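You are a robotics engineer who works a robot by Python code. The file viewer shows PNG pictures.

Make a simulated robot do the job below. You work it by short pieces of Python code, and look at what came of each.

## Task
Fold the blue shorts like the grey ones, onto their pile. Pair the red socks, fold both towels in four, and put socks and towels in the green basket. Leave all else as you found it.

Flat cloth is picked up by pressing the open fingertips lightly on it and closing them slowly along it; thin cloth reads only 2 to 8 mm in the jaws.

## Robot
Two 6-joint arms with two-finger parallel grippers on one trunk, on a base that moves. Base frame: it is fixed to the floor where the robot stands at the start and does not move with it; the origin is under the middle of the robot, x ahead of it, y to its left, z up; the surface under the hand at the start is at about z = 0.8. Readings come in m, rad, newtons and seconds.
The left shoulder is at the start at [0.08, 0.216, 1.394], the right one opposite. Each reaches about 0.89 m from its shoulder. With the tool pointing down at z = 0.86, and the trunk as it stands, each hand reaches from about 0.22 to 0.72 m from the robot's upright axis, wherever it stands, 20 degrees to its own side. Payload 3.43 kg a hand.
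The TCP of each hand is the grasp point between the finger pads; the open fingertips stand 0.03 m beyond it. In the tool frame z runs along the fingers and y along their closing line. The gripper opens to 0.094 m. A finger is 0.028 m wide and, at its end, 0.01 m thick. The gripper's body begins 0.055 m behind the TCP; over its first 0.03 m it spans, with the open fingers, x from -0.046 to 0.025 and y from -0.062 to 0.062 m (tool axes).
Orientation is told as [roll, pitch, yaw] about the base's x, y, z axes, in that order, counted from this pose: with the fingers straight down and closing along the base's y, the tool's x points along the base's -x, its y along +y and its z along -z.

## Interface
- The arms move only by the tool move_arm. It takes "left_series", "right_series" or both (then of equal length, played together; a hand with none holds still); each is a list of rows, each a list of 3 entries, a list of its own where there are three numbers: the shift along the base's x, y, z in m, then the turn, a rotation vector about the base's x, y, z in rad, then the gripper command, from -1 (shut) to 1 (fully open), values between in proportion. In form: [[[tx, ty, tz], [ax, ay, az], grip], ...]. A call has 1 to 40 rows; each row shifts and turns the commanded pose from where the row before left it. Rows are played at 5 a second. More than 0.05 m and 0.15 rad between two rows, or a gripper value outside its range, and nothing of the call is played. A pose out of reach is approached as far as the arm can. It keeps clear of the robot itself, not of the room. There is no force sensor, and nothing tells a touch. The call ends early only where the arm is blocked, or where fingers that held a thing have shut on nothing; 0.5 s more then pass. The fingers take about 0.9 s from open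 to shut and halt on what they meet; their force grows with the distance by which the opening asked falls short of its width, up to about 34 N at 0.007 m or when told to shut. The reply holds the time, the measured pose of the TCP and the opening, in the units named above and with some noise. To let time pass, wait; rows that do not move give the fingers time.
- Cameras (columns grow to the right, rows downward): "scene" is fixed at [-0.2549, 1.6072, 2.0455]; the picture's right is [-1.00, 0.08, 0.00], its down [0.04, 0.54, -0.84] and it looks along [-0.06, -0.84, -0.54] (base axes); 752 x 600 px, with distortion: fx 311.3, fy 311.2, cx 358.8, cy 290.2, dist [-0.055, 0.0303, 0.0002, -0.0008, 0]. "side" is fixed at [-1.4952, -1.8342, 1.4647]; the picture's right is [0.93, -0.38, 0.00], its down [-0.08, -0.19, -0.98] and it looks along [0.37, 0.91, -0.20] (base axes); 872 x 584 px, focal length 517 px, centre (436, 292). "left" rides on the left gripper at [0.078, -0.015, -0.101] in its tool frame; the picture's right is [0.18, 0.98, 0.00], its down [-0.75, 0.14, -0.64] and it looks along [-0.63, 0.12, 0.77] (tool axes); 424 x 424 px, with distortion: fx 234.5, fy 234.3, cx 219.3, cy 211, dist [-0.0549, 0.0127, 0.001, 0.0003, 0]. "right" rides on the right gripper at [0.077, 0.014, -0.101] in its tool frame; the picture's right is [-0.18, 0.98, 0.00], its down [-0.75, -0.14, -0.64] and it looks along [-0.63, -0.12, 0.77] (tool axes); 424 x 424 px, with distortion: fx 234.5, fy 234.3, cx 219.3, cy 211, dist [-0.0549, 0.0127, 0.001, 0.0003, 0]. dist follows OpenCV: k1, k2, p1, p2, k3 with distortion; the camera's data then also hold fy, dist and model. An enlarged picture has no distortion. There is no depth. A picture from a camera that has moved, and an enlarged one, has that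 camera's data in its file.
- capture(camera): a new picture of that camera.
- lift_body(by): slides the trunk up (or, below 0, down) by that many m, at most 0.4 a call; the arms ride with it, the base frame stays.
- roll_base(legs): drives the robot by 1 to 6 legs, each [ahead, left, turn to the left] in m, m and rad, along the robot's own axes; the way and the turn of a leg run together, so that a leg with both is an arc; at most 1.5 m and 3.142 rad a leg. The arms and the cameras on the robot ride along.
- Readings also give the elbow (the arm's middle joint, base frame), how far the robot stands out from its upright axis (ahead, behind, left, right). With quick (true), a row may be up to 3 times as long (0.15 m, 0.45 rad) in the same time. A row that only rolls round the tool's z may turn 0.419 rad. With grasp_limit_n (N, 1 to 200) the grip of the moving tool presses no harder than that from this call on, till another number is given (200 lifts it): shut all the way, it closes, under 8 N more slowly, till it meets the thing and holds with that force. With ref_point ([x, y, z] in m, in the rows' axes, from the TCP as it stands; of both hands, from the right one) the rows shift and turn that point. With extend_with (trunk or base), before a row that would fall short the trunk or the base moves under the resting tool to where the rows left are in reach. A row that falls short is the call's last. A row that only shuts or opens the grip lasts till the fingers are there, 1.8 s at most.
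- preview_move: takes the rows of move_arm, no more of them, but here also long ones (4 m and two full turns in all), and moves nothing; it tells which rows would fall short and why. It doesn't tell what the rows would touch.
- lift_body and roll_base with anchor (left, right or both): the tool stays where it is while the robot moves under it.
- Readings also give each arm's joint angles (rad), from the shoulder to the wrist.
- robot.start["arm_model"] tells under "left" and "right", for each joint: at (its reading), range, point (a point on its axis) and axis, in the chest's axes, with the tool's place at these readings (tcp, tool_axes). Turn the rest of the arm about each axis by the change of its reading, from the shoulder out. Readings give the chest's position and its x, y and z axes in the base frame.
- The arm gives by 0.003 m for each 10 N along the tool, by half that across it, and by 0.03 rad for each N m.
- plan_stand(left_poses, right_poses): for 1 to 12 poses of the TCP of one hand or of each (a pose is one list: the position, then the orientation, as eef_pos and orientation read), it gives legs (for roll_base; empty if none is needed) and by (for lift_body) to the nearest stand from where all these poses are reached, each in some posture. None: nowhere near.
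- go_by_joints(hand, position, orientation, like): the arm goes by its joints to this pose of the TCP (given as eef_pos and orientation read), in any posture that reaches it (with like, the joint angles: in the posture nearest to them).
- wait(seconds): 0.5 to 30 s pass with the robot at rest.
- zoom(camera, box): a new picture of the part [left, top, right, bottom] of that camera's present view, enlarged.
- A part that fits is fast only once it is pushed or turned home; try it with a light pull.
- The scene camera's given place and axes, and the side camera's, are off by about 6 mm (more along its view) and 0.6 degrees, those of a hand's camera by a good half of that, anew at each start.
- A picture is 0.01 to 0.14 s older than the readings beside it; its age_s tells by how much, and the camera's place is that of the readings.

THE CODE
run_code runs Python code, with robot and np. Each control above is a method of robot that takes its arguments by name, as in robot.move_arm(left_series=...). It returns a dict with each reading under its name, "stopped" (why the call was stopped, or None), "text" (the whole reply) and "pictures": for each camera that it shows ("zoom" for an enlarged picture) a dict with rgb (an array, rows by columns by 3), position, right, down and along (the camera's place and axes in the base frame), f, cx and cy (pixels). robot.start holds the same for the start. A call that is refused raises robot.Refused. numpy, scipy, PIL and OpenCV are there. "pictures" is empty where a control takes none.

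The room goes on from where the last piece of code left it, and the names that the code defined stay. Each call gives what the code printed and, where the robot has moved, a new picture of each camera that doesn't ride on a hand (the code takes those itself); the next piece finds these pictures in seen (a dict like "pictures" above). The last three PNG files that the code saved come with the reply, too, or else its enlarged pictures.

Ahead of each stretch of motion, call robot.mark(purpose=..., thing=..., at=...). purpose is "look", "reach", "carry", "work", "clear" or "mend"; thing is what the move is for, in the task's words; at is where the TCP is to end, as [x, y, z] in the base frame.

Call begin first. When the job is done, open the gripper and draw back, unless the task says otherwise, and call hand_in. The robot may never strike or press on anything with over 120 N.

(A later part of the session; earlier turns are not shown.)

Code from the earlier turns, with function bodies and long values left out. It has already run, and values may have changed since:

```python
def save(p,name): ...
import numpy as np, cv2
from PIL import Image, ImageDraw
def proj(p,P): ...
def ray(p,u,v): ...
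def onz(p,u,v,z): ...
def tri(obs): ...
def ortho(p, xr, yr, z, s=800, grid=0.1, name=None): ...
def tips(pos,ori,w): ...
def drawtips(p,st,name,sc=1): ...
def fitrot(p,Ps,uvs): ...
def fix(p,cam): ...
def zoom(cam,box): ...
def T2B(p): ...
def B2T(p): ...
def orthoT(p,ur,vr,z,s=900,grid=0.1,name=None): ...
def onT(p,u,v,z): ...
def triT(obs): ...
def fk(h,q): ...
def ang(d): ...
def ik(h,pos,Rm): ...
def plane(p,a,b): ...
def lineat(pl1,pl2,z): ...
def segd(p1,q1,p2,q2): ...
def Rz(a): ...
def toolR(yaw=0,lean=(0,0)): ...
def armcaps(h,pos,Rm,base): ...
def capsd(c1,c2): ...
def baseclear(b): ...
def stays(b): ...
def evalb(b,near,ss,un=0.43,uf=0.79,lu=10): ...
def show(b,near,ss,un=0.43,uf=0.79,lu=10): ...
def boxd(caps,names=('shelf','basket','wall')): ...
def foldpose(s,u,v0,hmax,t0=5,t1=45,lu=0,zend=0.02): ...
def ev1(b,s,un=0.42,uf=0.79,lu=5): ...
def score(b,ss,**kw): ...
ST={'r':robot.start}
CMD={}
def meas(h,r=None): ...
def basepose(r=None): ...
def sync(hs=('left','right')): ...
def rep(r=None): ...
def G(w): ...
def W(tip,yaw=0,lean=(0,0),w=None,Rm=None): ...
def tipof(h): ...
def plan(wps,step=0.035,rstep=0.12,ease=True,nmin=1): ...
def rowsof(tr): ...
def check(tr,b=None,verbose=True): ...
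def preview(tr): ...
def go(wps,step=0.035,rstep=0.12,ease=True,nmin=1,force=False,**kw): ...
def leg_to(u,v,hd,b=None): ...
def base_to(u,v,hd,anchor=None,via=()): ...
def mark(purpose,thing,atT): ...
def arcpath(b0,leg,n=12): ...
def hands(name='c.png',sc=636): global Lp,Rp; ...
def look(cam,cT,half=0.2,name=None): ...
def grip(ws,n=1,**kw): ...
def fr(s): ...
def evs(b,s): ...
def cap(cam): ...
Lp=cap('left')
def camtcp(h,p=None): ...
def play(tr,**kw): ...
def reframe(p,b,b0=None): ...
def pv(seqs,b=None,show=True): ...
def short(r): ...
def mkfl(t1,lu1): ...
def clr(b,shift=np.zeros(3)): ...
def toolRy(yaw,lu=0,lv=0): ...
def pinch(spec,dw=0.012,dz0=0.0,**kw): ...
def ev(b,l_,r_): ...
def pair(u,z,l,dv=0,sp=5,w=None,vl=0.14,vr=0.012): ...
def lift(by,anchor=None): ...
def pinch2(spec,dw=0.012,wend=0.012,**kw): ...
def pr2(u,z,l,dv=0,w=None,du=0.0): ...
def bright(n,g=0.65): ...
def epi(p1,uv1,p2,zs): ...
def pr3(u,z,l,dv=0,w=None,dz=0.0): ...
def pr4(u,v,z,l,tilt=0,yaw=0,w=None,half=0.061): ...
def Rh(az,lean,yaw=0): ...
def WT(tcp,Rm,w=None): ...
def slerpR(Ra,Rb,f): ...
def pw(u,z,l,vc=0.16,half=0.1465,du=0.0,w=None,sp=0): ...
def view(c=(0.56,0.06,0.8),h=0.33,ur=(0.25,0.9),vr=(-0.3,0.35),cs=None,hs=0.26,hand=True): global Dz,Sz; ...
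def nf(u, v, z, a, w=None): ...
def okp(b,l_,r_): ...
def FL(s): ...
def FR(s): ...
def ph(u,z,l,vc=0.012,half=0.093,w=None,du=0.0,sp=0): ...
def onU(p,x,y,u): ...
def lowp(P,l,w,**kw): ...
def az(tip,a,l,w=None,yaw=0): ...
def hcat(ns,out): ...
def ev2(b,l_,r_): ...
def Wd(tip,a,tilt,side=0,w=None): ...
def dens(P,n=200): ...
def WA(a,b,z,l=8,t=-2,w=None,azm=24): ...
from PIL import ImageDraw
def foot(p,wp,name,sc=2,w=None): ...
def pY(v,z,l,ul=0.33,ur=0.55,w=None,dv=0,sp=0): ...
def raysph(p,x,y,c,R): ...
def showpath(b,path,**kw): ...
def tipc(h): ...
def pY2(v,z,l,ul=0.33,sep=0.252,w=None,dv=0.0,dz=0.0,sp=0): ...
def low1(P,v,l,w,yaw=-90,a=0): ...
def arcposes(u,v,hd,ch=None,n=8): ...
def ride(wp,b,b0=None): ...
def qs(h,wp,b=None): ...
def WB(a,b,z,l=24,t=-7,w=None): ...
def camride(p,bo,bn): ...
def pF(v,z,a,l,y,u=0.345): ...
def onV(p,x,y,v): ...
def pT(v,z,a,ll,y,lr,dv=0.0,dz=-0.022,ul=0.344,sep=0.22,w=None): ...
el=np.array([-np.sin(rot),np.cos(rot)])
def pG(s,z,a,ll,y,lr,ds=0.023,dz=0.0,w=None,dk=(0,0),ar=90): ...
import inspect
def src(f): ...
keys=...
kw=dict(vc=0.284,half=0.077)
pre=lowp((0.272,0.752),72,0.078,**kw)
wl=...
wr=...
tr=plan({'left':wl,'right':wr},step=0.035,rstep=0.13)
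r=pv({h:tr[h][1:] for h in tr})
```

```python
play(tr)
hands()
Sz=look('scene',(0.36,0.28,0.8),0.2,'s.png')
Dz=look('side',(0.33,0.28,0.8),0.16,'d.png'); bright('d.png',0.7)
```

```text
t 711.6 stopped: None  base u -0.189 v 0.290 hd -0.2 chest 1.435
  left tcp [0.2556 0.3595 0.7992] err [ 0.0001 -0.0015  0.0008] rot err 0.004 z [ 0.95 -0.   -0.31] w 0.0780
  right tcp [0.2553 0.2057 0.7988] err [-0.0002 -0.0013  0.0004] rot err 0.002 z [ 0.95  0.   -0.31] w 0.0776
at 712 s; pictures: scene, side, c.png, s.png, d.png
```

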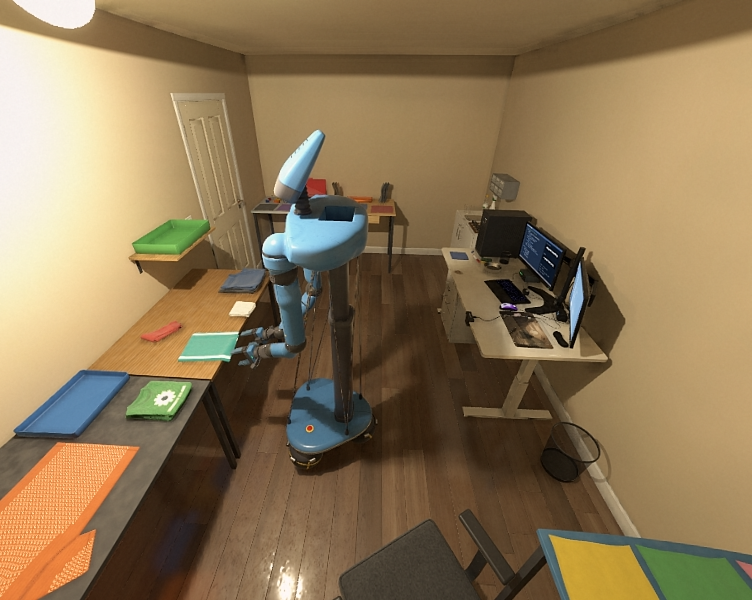

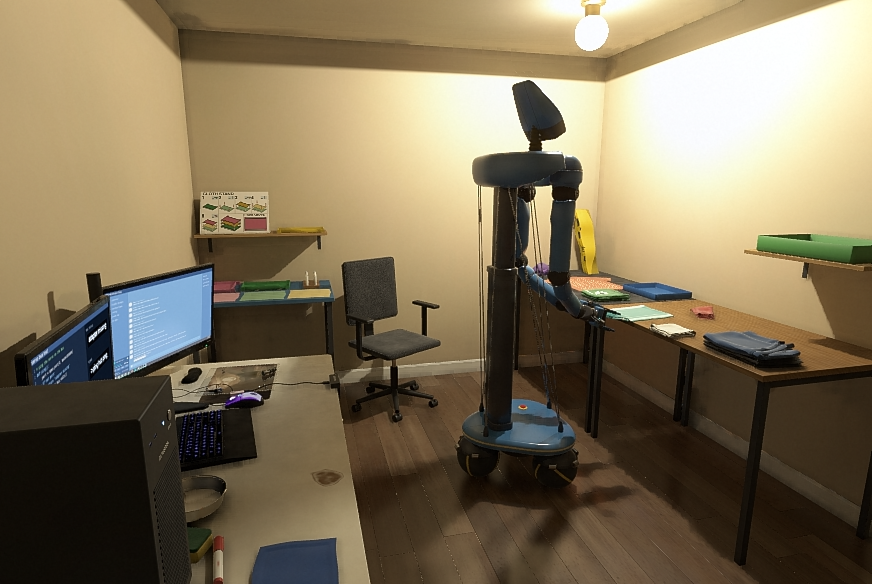

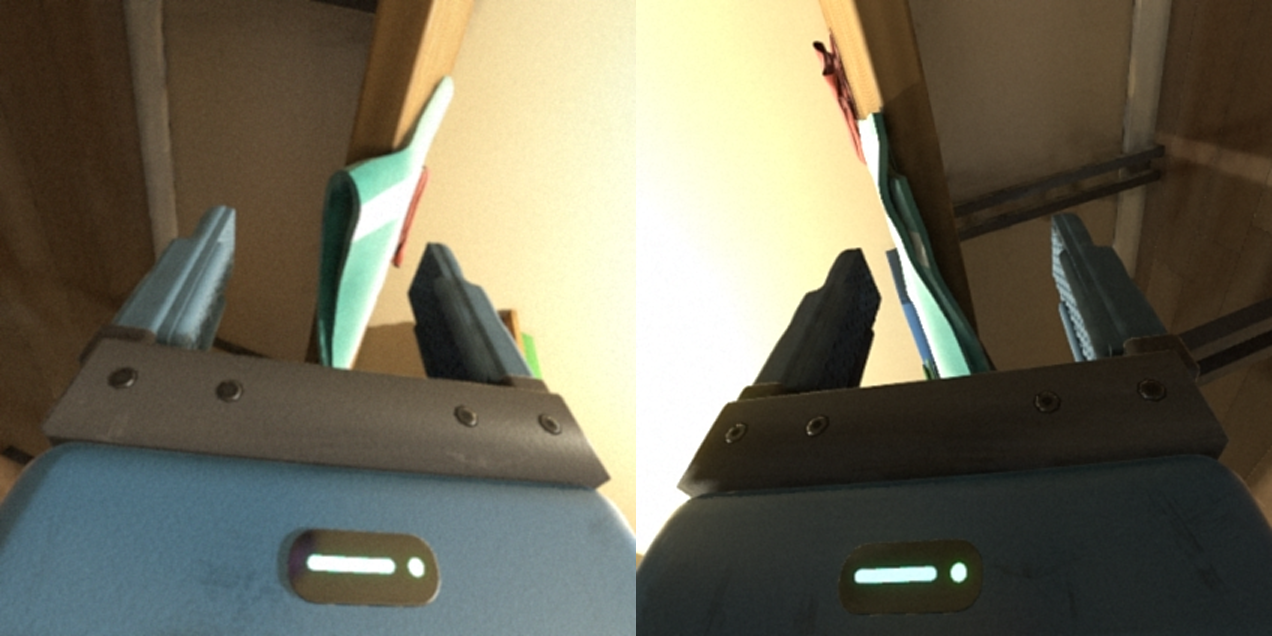

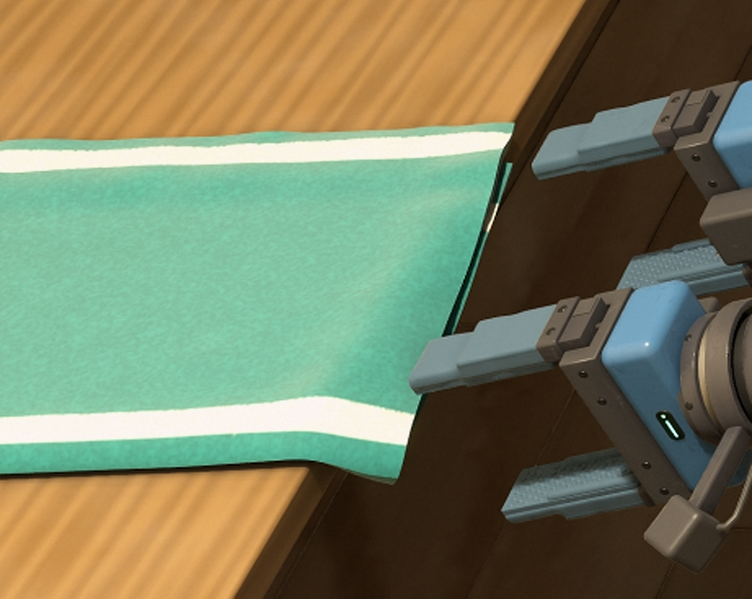

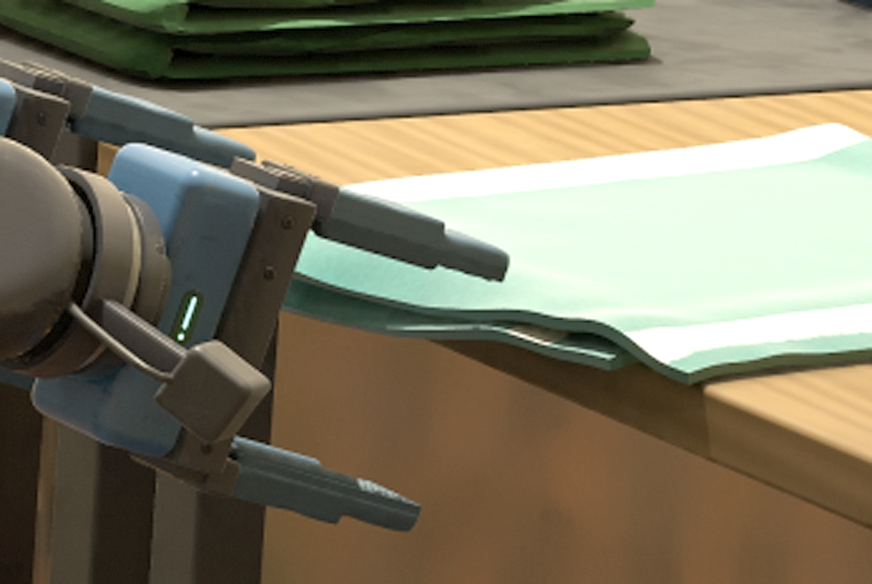

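```python
print(triT([(Rp,(903-636)/1.5,177/1.5),(Sz,511,163),(Dz,612,364)]))
print(triT([(Rp,(877-636)/1.5,113/1.5),(Sz,513,123),(Dz,688,378)]))
print(triT([(Lp,340/1.5,170/1.5),(Sz,396,483)]))
print(triT([(Lp,357/1.5,240/1.5),(Sz,407,443)]),triT([(Lp,360/1.5,208/1.5),(Sz,407,443)]),triT([(Lp,357/1.5,240/1.5),(Sz,412,414)]))
# edge of table from the hand cameras
for p,x,y in [(Lp,415/1.5,60/1.5),(Rp,(862-636)/1.5,40/1.5),(Rp,(880-636)/1.5,100/1.5)]: print(onT(p,x,y,0.8))
# overlay of table edge model and candidate fingertip places
def ov(p,pts,name,sc=2):
    im=Image.fromarray(cv2.resize(p['rgb'],None,fx=sc,fy=sc,interpolation=cv2.INTER_CUBIC)); d=ImageDraw.Draw(im)
    for line,c in pts: d.line([tuple(np.array(proj(p,T2B(np.array(q))))[:2]*sc) for q in line],fill=c,width=1)
    return im
edge=[([(0.343,v,0.8) for v in np.linspace(0.12,0.47,12)],(255,0,0)),([(0.343,v,0.772) for v in np.linspace(0.12,0.47,12)],(255,255,0))]
a=ov(Lp,edge,''); b_=ov(Rp,edge,''); im=Image.new('RGB',(1696,848)); im.paste(a,(0,0)); im.paste(b_,(848,0)); im.save('e.png')
```

```text
(array([0.331 , 0.1788, 0.7994]), array([0.0016, 0.0014, 0.0012]))
(array([0.3402, 0.1505, 0.8016]), array([0.0014, 0.0016, 0.0012]))
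(array([0.3087, 0.39  , 0.7853]), array([0.0015, 0.0015]))
(array([0.3074, 0.3673, 0.7971]), array([0.0047, 0.0047])) (array([0.3062, 0.377 , 0.7983]), array([0.0018, 0.0018])) (array([0.3107, 0.3596, 0.7999]), array([0.0017, 0.0017]))
[0.334  0.4349 0.8   ]
[0.3119 0.1236 0.8   ]
[0.3095 0.1427 0.8   ]
at 712 s; pictures: e.png
```

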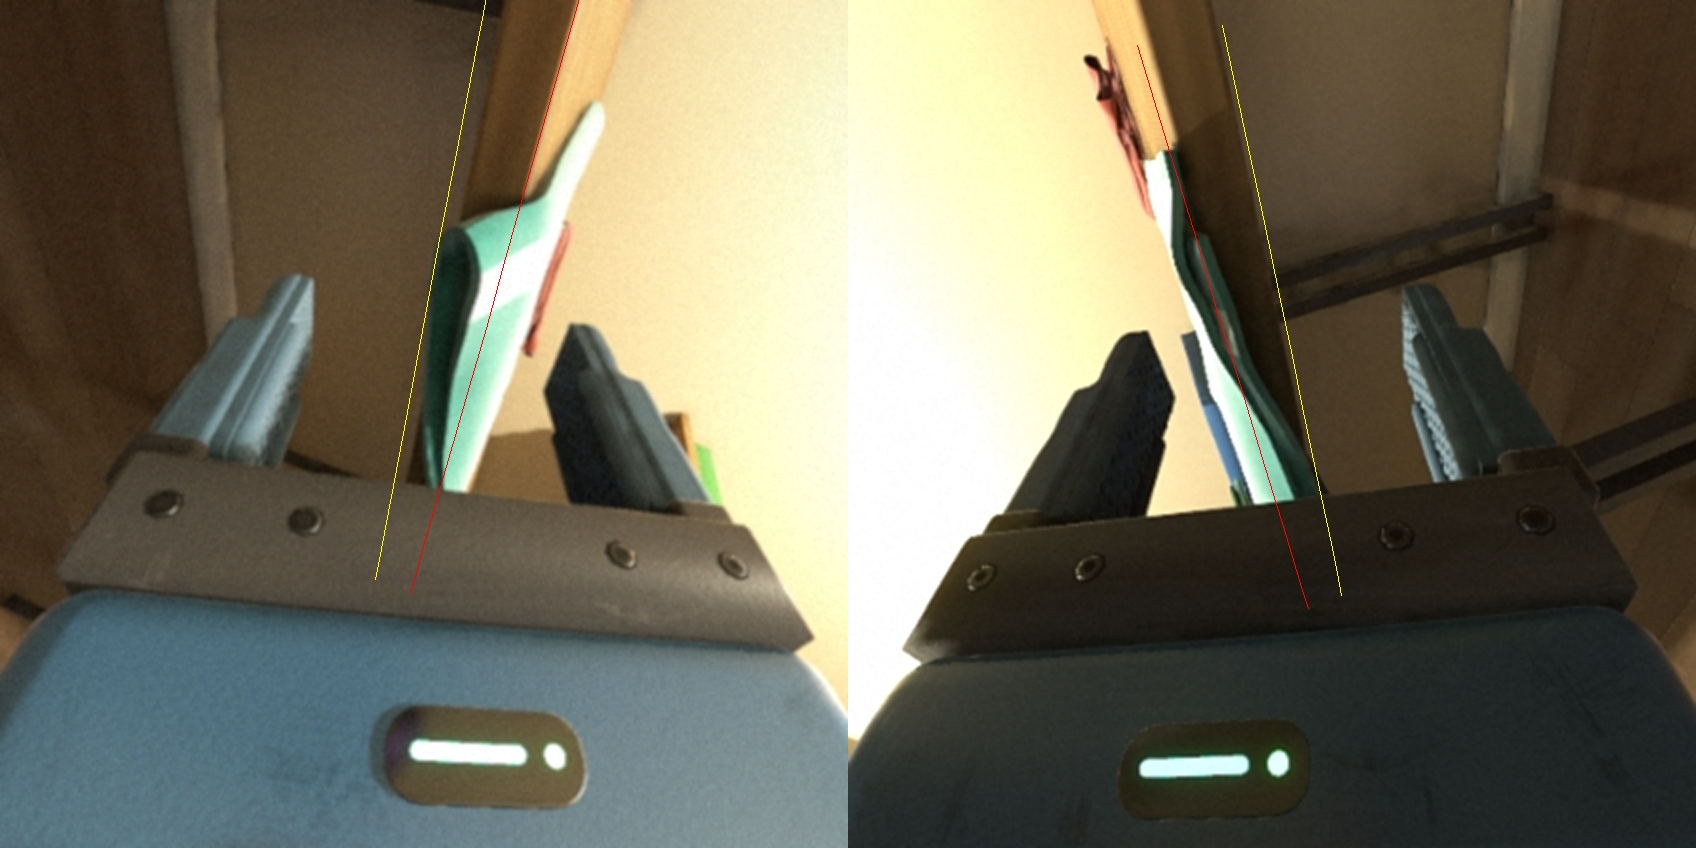

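```python
mark('mend','teal towel',(0.44,0.36,0.86))
P0=np.array([0.447,0.332]); zc=0.810+0.0077
wl=[low1((0.283,0.825),0.355,62,0.078),low1((0.36,0.848),0.342,54,0.078),low1((P0[0]-0.004,0.838),P0[1],50,0.078),low1((P0[0],zc),P0[1],50,0.078)]
tr=plan({'left':wl},step=[0.04,0.04,0.035,0.012])
check(tr); r=pv({h:tr[h][1:] for h in tr}); print(short(r))
if not short(r):
    play(tr)
    P1=P0+0.012*el
    go({'left':[low1((P1[0],zc),P1[1],50,0.078)]},step=0.006,ease=False)
    hands()
    Sz=look('scene',(0.45,0.28,0.8),0.24,'s.png'); Dz=look('side',(0.33,0.28,0.8),0.16,'d.png'); bright('d.png',0.7)
```

```text
rows 10 {'ml': (0.536, 10), 'mr': (0.571, 10), 'arms': (0.048, 3), 'stay': (0.041, 10), 'box': (0.506, 8), 'low': (0.048, 10)}
every row is in reach
[]
t 714.1 stopped: None  base u -0.189 v 0.290 hd -0.2 chest 1.435
  left tcp [0.4487 0.3311 0.8666] err [-0.0004 -0.0009 -0.0003] rot err 0.005 z [ 0.76  0.   -0.64] w 0.0780
  right tcp [0.2554 0.2057 0.7982] err [-0.0001 -0.0013 -0.0002] rot err 0.003 z [ 0.95  0.   -0.31] w 0.0776
rows 3 {'ml': (0.536, 0), 'mr': (0.571, 0), 'arms': (0.113, 0), 'stay': (0.041, 3), 'box': (0.511, 0), 'low': (0.048, 3)}
t 714.9 stopped: None  base u -0.189 v 0.290 hd -0.2 chest 1.435
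  left tcp [0.4474 0.3426 0.8667] err [-0.0003 -0.0013 -0.0002] rot err 0.004 z [ 0.76  0.   -0.64] w 0.0780
  right tcp [0.2552 0.2058 0.7984] err [-0.0003 -0.0012  0.    ] rot err 0.003 z [ 0.95  0.   -0.31] w 0.0776
at 715 s; pictures: scene, side, c.png, s.png, d.png
```

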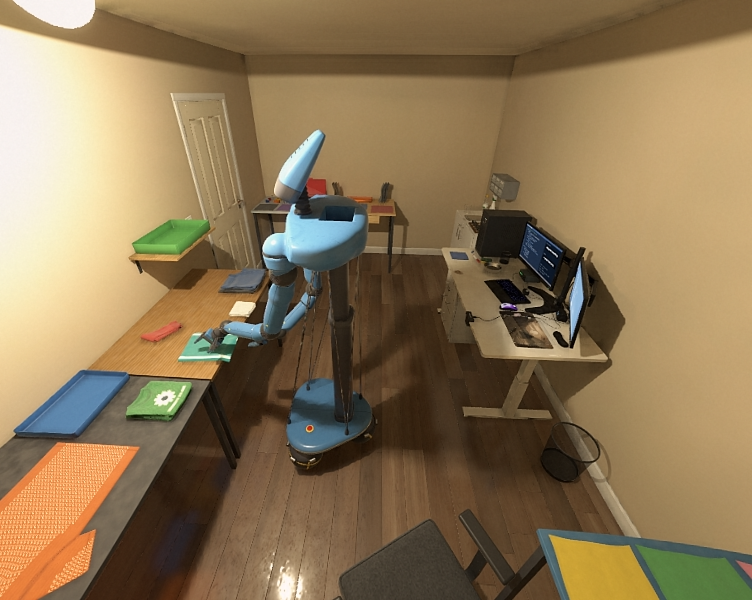

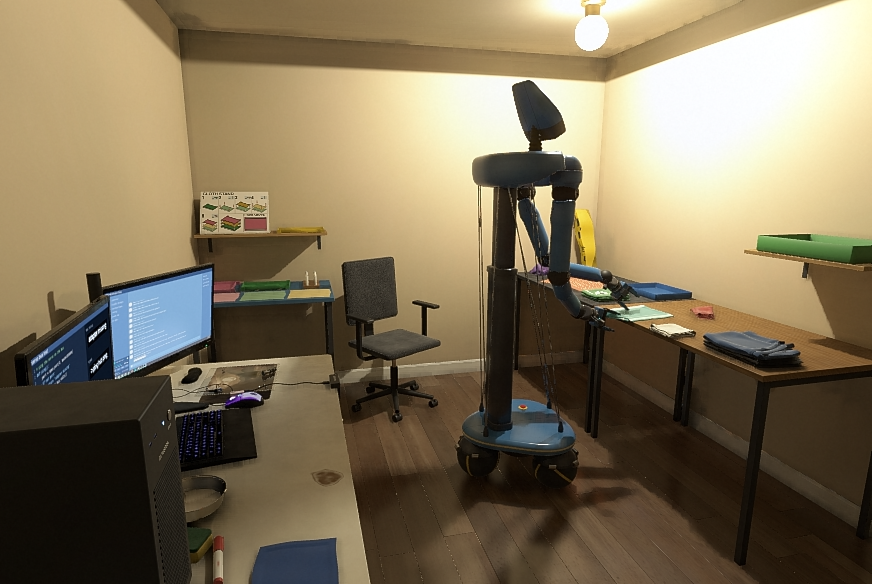

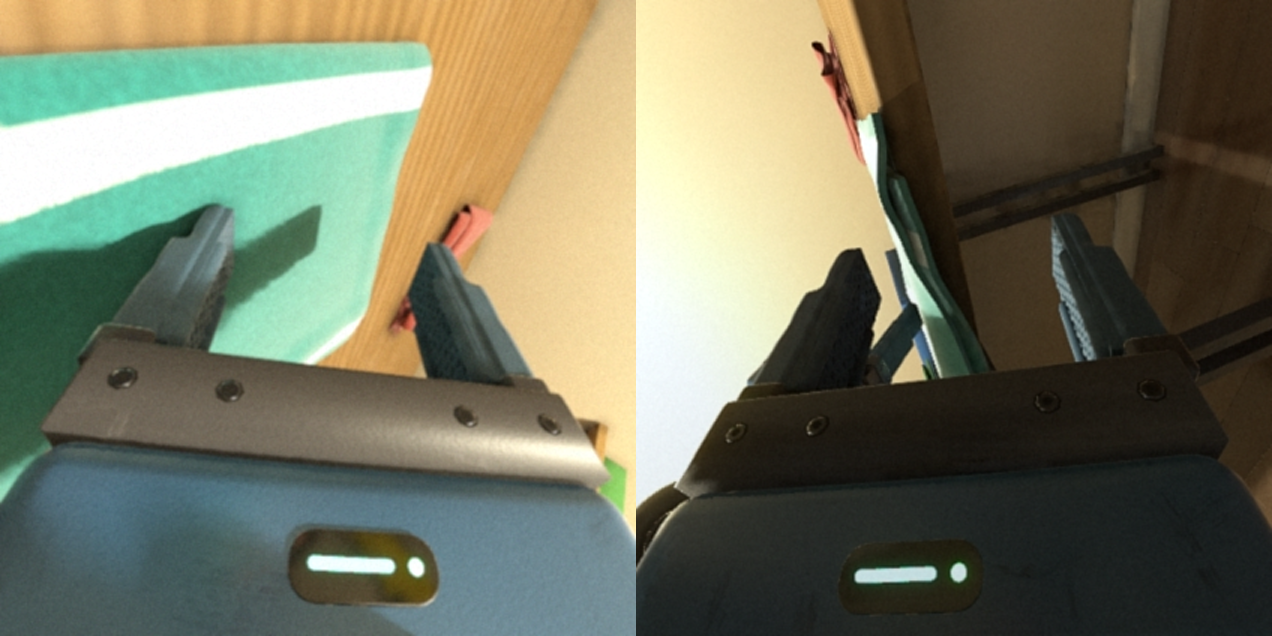

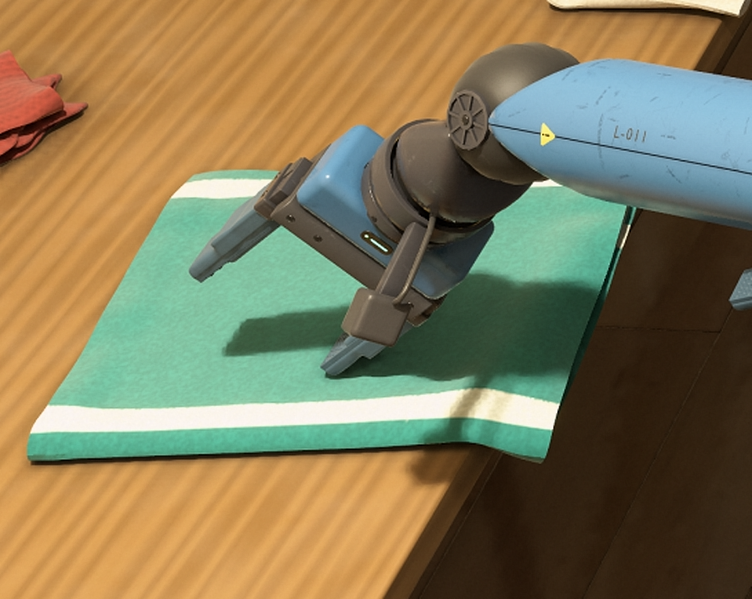

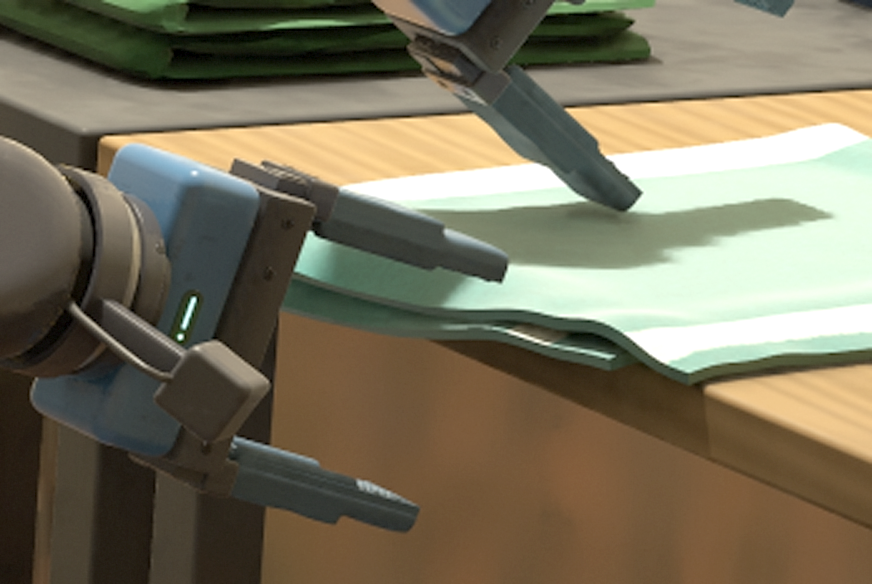

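```python
zc=0.806+0.0077
P2=P1+0.012*el
go({'left':[low1((P1[0],zc),P1[1],50,0.078),low1((P2[0],zc),P2[1],50,0.078)]},step=0.005,ease=False)
hands()
Sz=look('scene',(0.45,0.28,0.8),0.24,'s.png'); Dz=look('side',(0.33,0.28,0.8),0.16,'d.png'); bright('d.png',0.7)
```

```text
rows 4 {'ml': (0.546, 1), 'mr': (0.572, 4), 'arms': (0.119, 1), 'stay': (0.041, 4), 'box': (0.52, 0), 'low': (0.044, 4)}
t 716.1 stopped: None  base u -0.189 v 0.290 hd -0.2 chest 1.435
  left tcp [0.4456 0.3545 0.8634] err [-0.0008 -0.0014  0.0005] rot err 0.003 z [ 0.76  0.   -0.64] w 0.0776
  right tcp [0.255  0.2057 0.7984] err [-0.0005 -0.0013  0.    ] rot err 0.003 z [ 0.95  0.   -0.31] w 0.0776
at 716 s; pictures: scene, side, c.png, s.png, d.png
```

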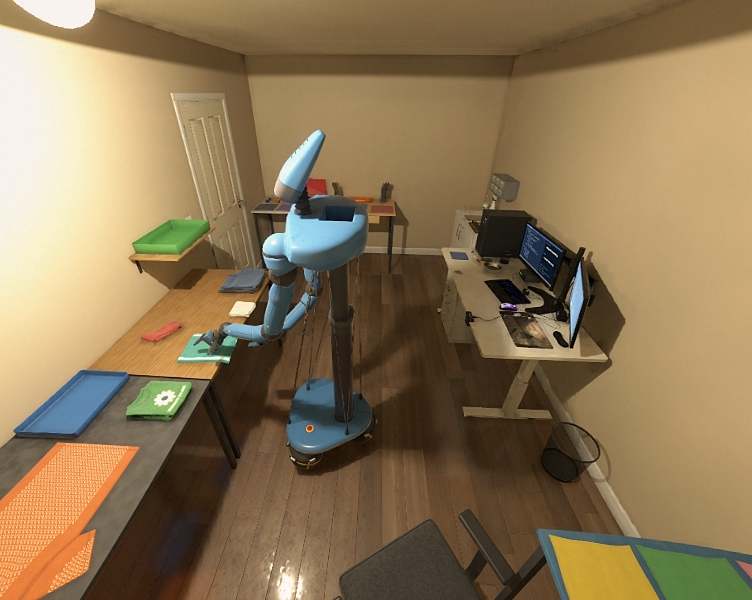

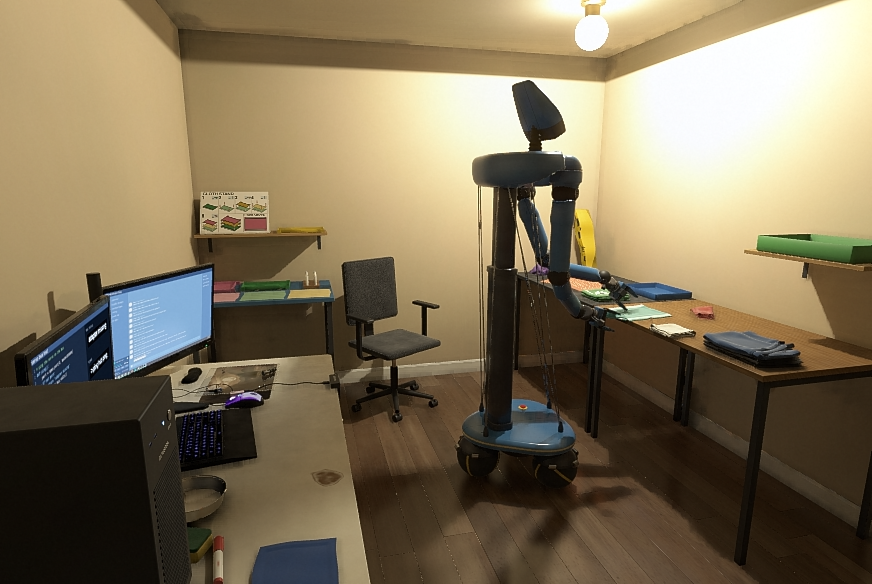

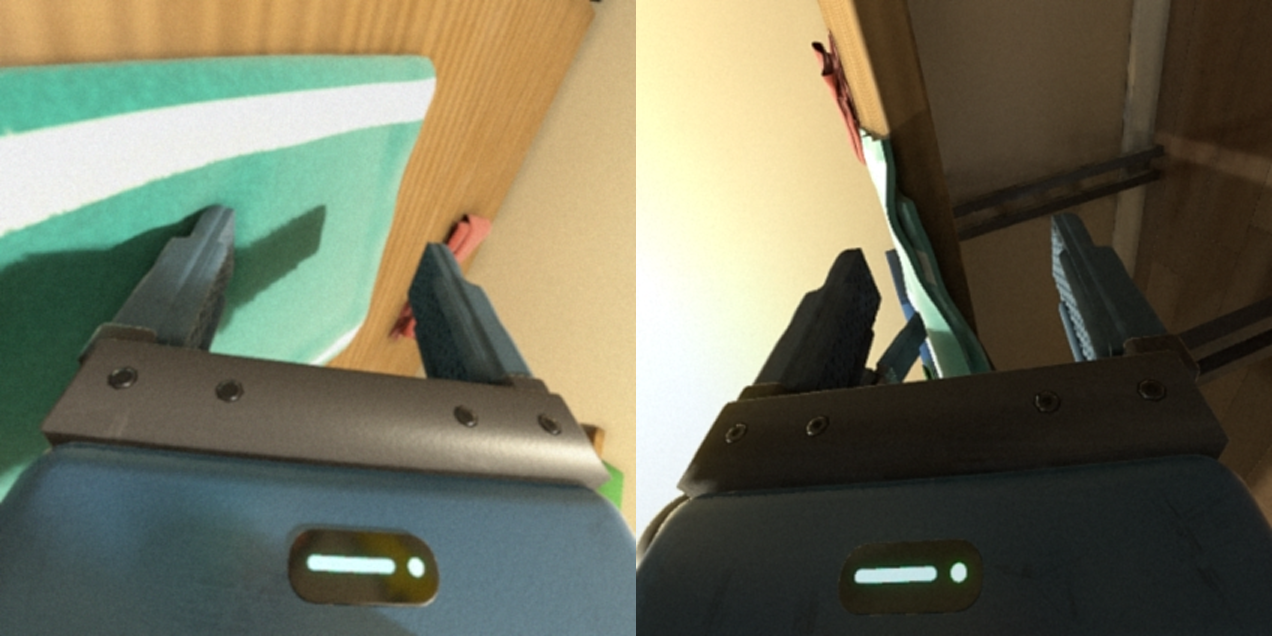

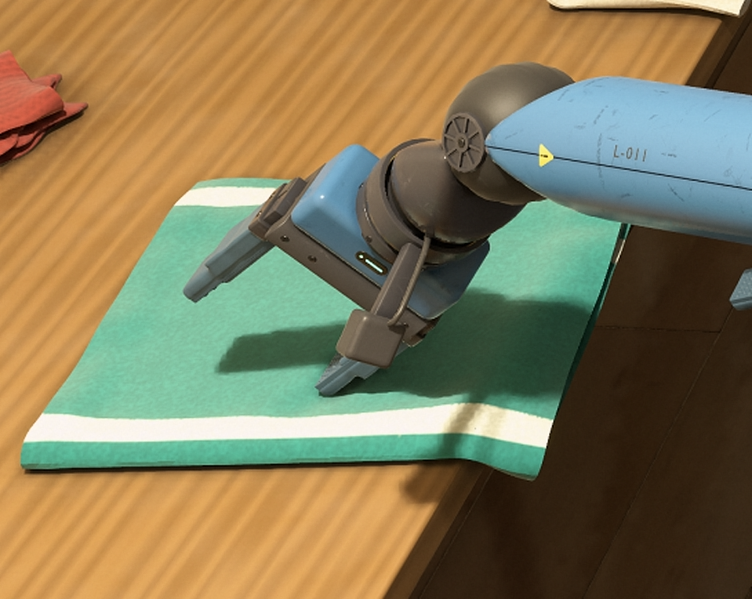

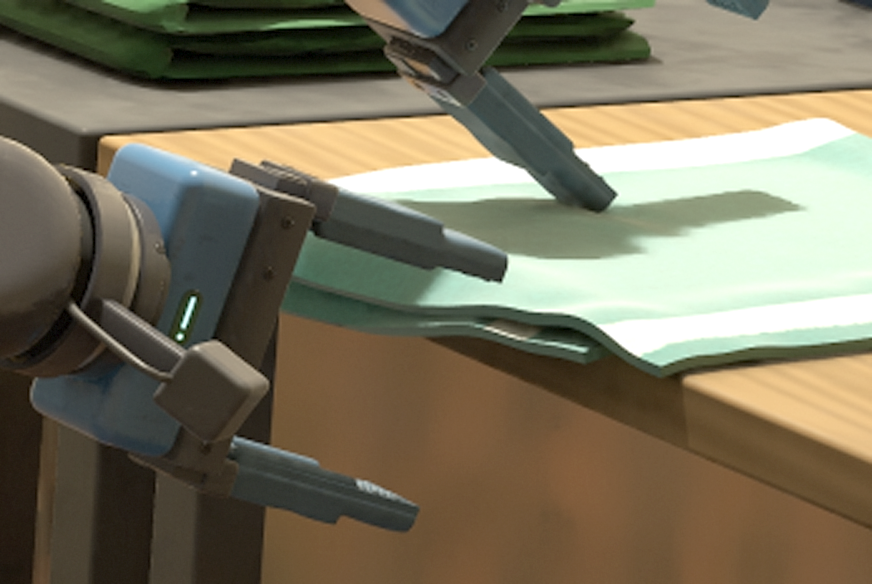

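```python
zc=0.8093+0.0077
P3=P2+0.036*el
go({'left':[low1((P2[0],zc),P2[1]+0.001,50,0.078),low1((P3[0],zc),P3[1],50,0.078)]},step=0.007,ease=False)
hands()
Sz=look('scene',(0.45,0.28,0.8),0.24,'s.png'); Dz=look('side',(0.33,0.28,0.8),0.16,'d.png'); bright('d.png',0.7)
```

```text
rows 6 {'ml': (0.577, 0), 'mr': (0.571, 0), 'arms': (0.126, 0), 'stay': (0.041, 6), 'box': (0.531, 0), 'low': (0.044, 0)}
t 717.8 stopped: None  base u -0.189 v 0.290 hd -0.2 chest 1.435
  left tcp [0.4421 0.3907 0.8665] err [-0.0002 -0.0009  0.0003] rot err 0.003 z [ 0.76  0.   -0.64] w 0.0780
  right tcp [0.2552 0.2058 0.7984] err [-0.0003 -0.0012  0.    ] rot err 0.003 z [ 0.95  0.   -0.31] w 0.0776
at 718 s; pictures: scene, side, c.png, s.png, d.png
```

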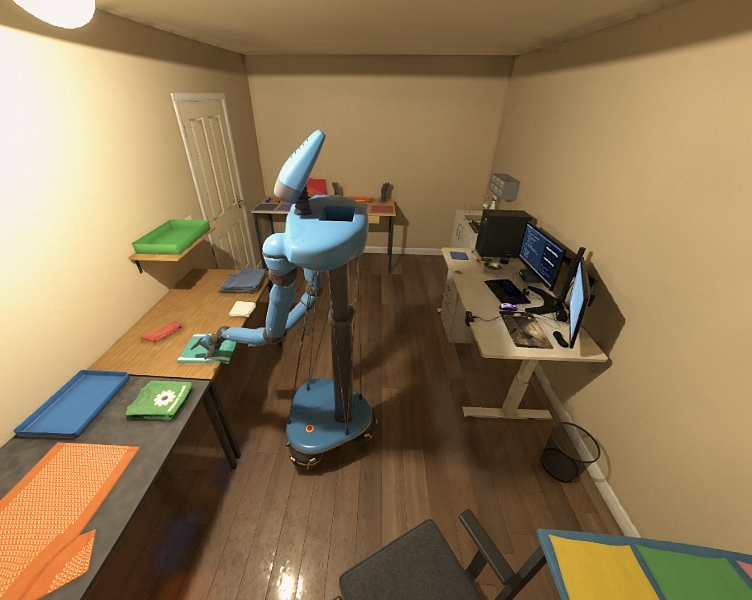

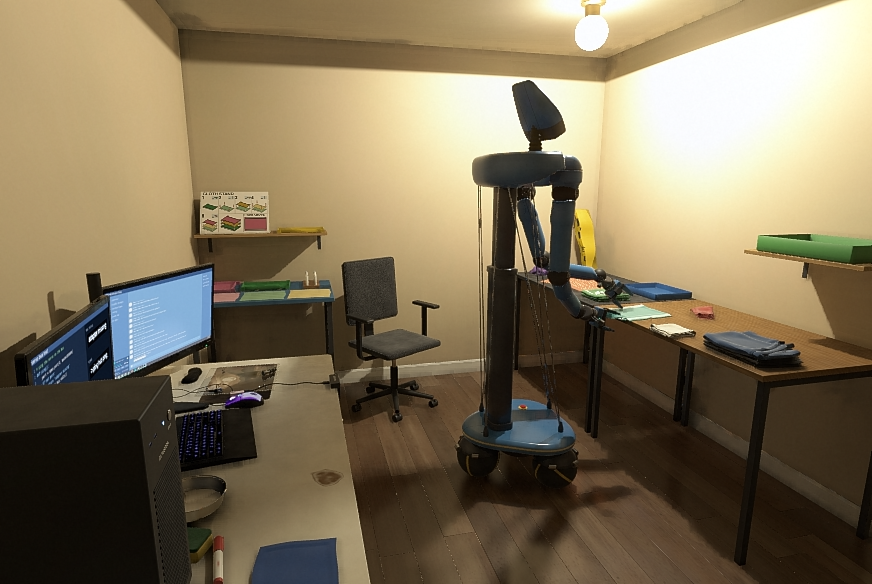

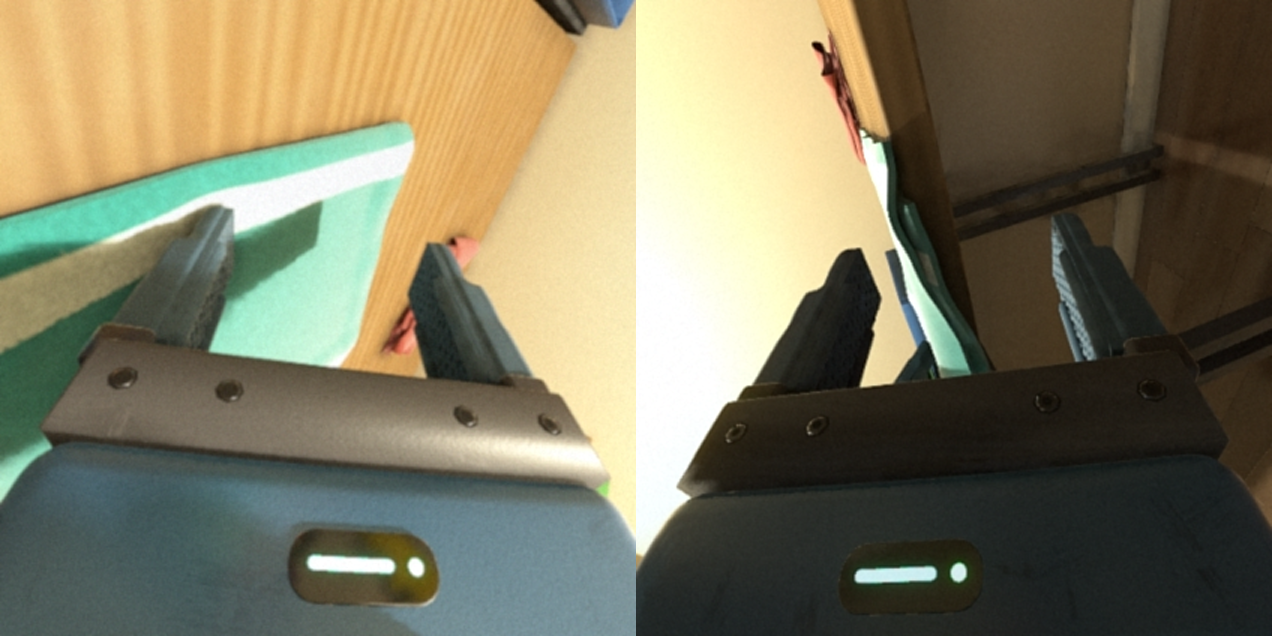

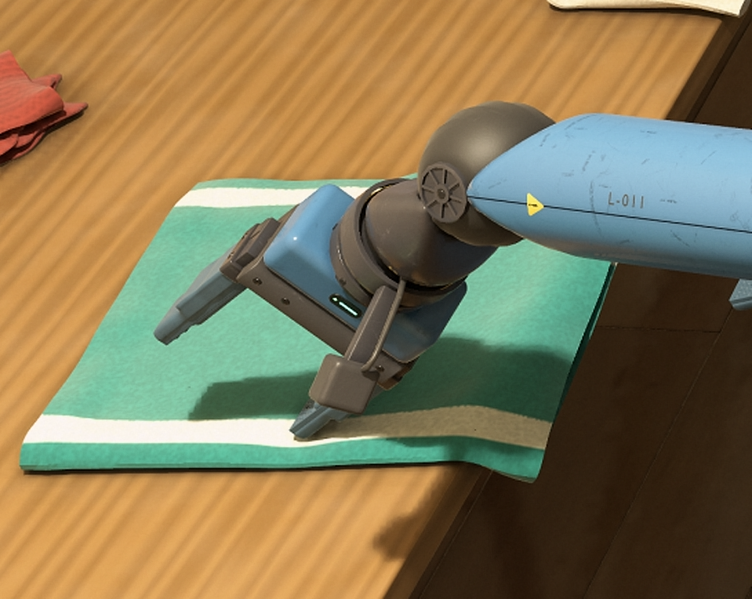

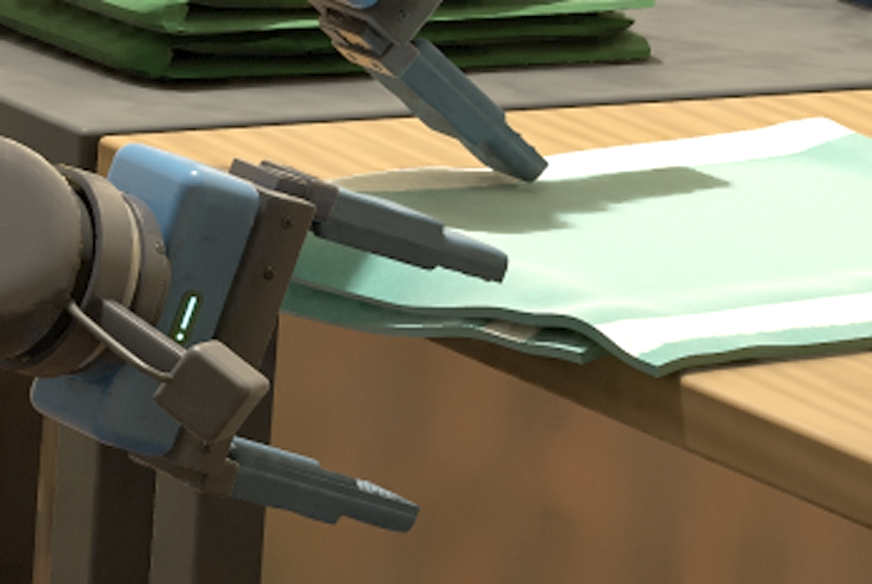

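```python
def up1(P,v,l,w,yaw=90):
    h=w/2; a=np.radians(l); return az((P[0]-h*np.cos(a),v,P[1]-h*np.sin(a)),0,l,w,yaw)
mark('reach','teal towel',(0.31,0.215,0.78))
wl=[low1((P3[0]-0.008,0.838),P3[1],51,0.078),low1((0.36,0.845),0.384,56,0.078),low1((0.285,0.825),0.378,63,0.078),low1((0.265,0.785),0.375,69,0.078),low1((0.268,0.748),0.375,72,0.078)]
wr=[up1((0.305,0.826),0.208,72,0.078),up1((0.35,0.822),0.214,72,0.078),up1((0.367,0.816),0.216,72,0.078),up1((0.367,0.806),0.216,72,0.078),up1((0.352,0.806),0.216,72,0.078)]
tr=plan({'left':wl,'right':wr},step=[0.025,0.04,0.04,0.022,0.014])
check(tr); r=pv({h:tr[h][1:] for h in tr}); print(short(r))
if not short(r):
    play(tr)
    hands()
    Sz=look('scene',(0.42,0.28,0.8),0.24,'s.png'); Dz=look('side',(0.33,0.28,0.8),0.16,'d.png'); bright('d.png',0.7)
```

```text
rows 11 {'ml': (0.558, 11), 'mr': (0.224, 8), 'arms': (0.059, 11), 'stay': (0.038, 3), 'box': (0.556, 1), 'low': (0.047, 0)}
every row is in reach
[]
t 720.4 stopped: None  base u -0.189 v 0.290 hd -0.2 chest 1.435
  left tcp [0.2511 0.3739 0.7948] err [-0.0004 -0.0011  0.0004] rot err 0.006 z [ 0.95  0.   -0.31] w 0.0780
  right tcp [0.3116 0.2147 0.7788] err [ 0.0002 -0.0013  0.0006] rot err 0.002 z [ 0.95  0.   -0.31] w 0.0780
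at 721 s; pictures: scene, side, c.png, s.png, d.png
```

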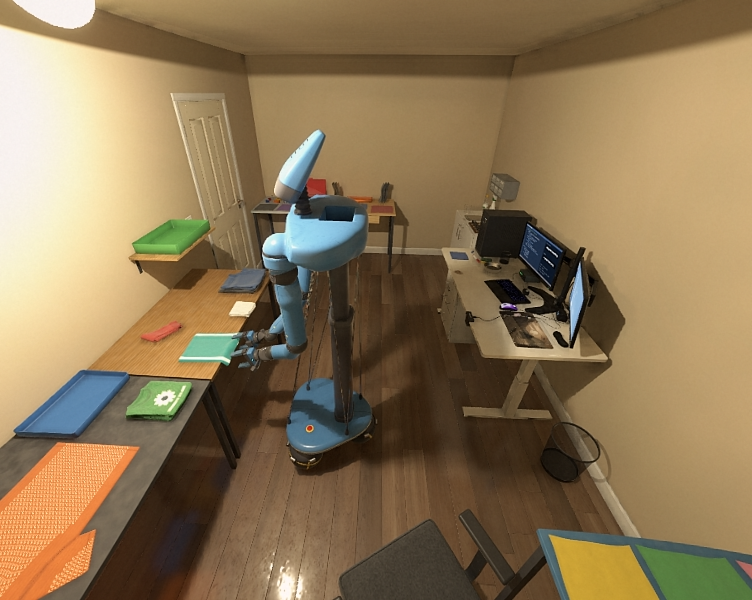

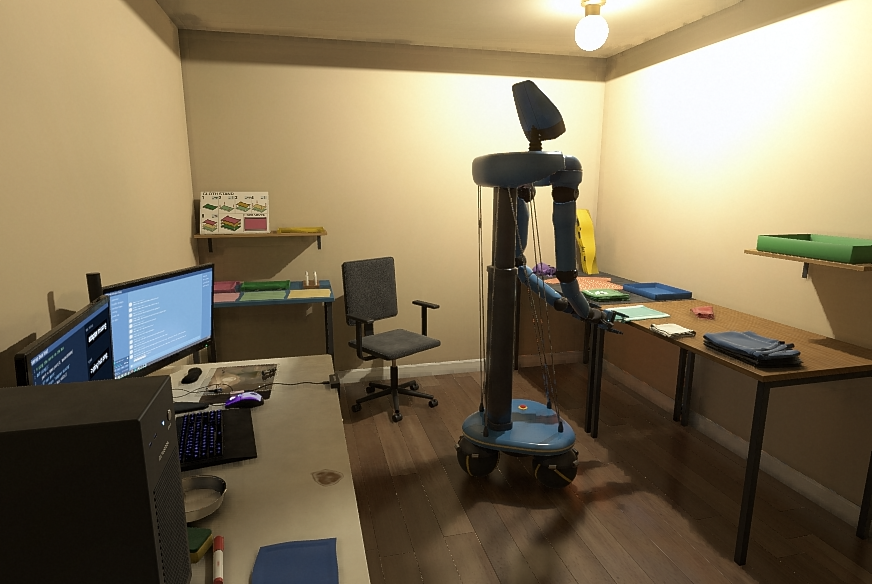

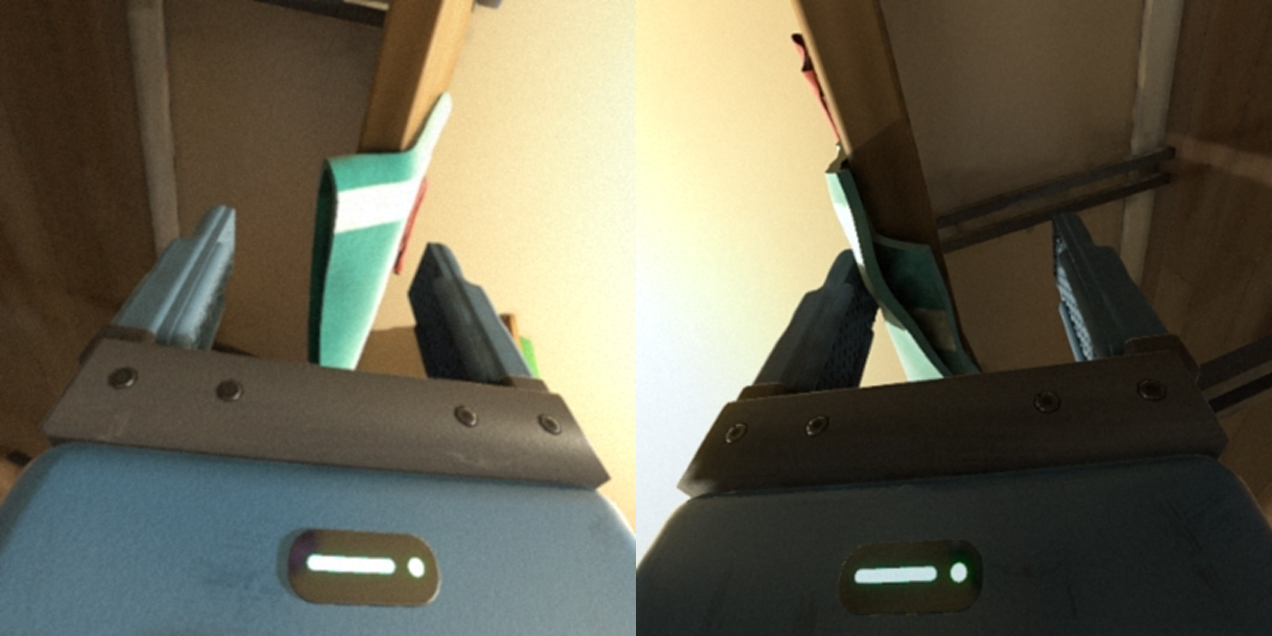

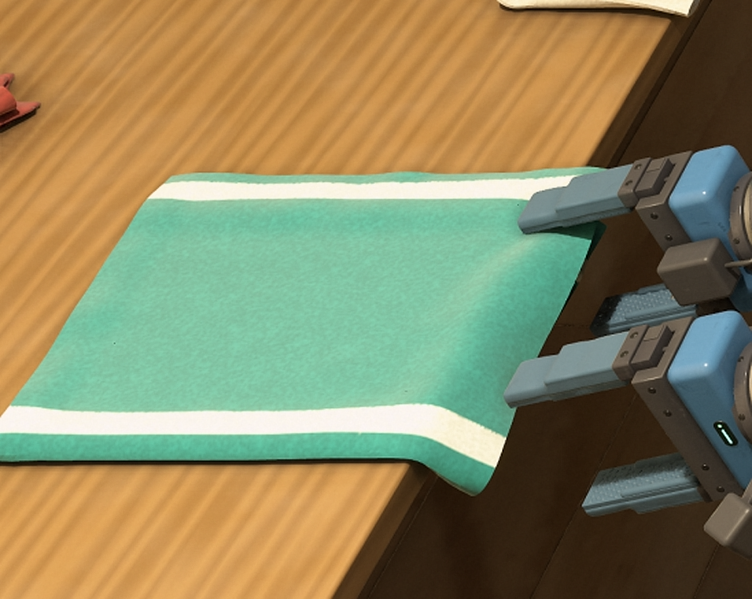

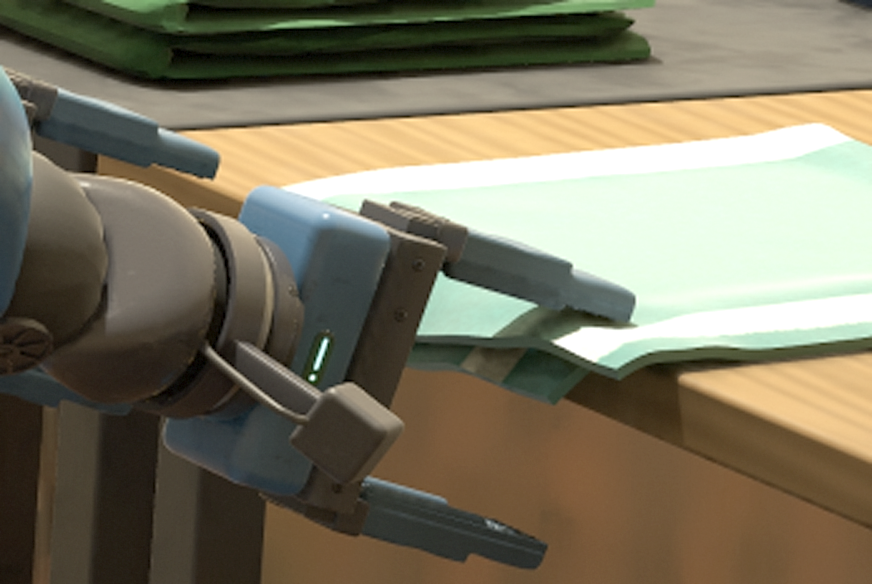

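```python
print('low corner',triT([(Rp,(930-636)/1.5,247/1.5),(Dz,553,403)]))
print('top corner',triT([(Rp,(836-636)/1.5,172/1.5),(Dz,620,376),(Sz,604,167)]))
print('fold corner',triT([(Lp,328/1.5,158/1.5),(Sz,480,494)]))
print('stripe',triT([(Lp,337/1.5,193/1.5),(Sz,496,467)]),triT([(Lp,334/1.5,233/1.5),(Sz,506,437)]))
print('far',onT(Sz,170,176,0.804))
```

```text
low corner (array([0.3185, 0.1929, 0.7828]), array([0.001, 0.001]))
top corner (array([0.3257, 0.1635, 0.8024]), array([0.0006, 0.0037, 0.0036]))
fold corner (array([0.3126, 0.4059, 0.7731]), array([0.0017, 0.0017]))
stripe (array([0.3069, 0.3935, 0.7816]), array([0.0018, 0.0018])) (array([0.3097, 0.3725, 0.7835]), array([0.0019, 0.0019]))
far [0.593  0.1862 0.804 ]
at 721 s; pictures: none, as the robot has not moved
```

```python
mark('reach','teal towel',(0.305,0.216,0.826))
vl,vr=0.376,0.216
wl=[low1(P,vl,72,w) for P,w in [((0.329,0.750),0.078),((0.331,0.766),0.07),((0.324,0.781),0.055),((0.321,0.795),0.038),((0.324,0.805),0.024)]]
wr=[low1(P,vr,72,w,90) for P,w in [((0.333,0.750),0.078),((0.337,0.766),0.07),((0.337,0.779),0.055),((0.333,0.793),0.038),((0.335,0.805),0.024)]]
tr=plan({'left':wl,'right':wr},step=[0.03,0.012,0.012,0.012,0.012])
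check(tr); r=pv({h:tr[h][1:] for h in tr}); print(short(r))
if not short(r):
    play(tr)
    hands()
    Dz=look('side',(0.33,0.28,0.8),0.16,'d.png'); bright('d.png',0.7)
```

```text
rows 7 {'ml': (0.433, 2), 'mr': (0.266, 0), 'arms': (0.059, 0), 'stay': (0.038, 5), 'box': (0.583, 7), 'low': (0.065, 0)}
every row is in reach
[]
t 722.6 stopped: None  base u -0.189 v 0.290 hd -0.2 chest 1.435
  left tcp [0.2989 0.3753 0.8255] err [-0.0003 -0.0007 -0.0002] rot err 0.005 z [ 0.95  0.   -0.31] w 0.0240
  right tcp [0.3099 0.2143 0.8255] err [-0.0003 -0.0017 -0.0002] rot err 0.002 z [ 0.95  0.   -0.31] w 0.0236
at 723 s; pictures: scene, side, c.png, d.png
```

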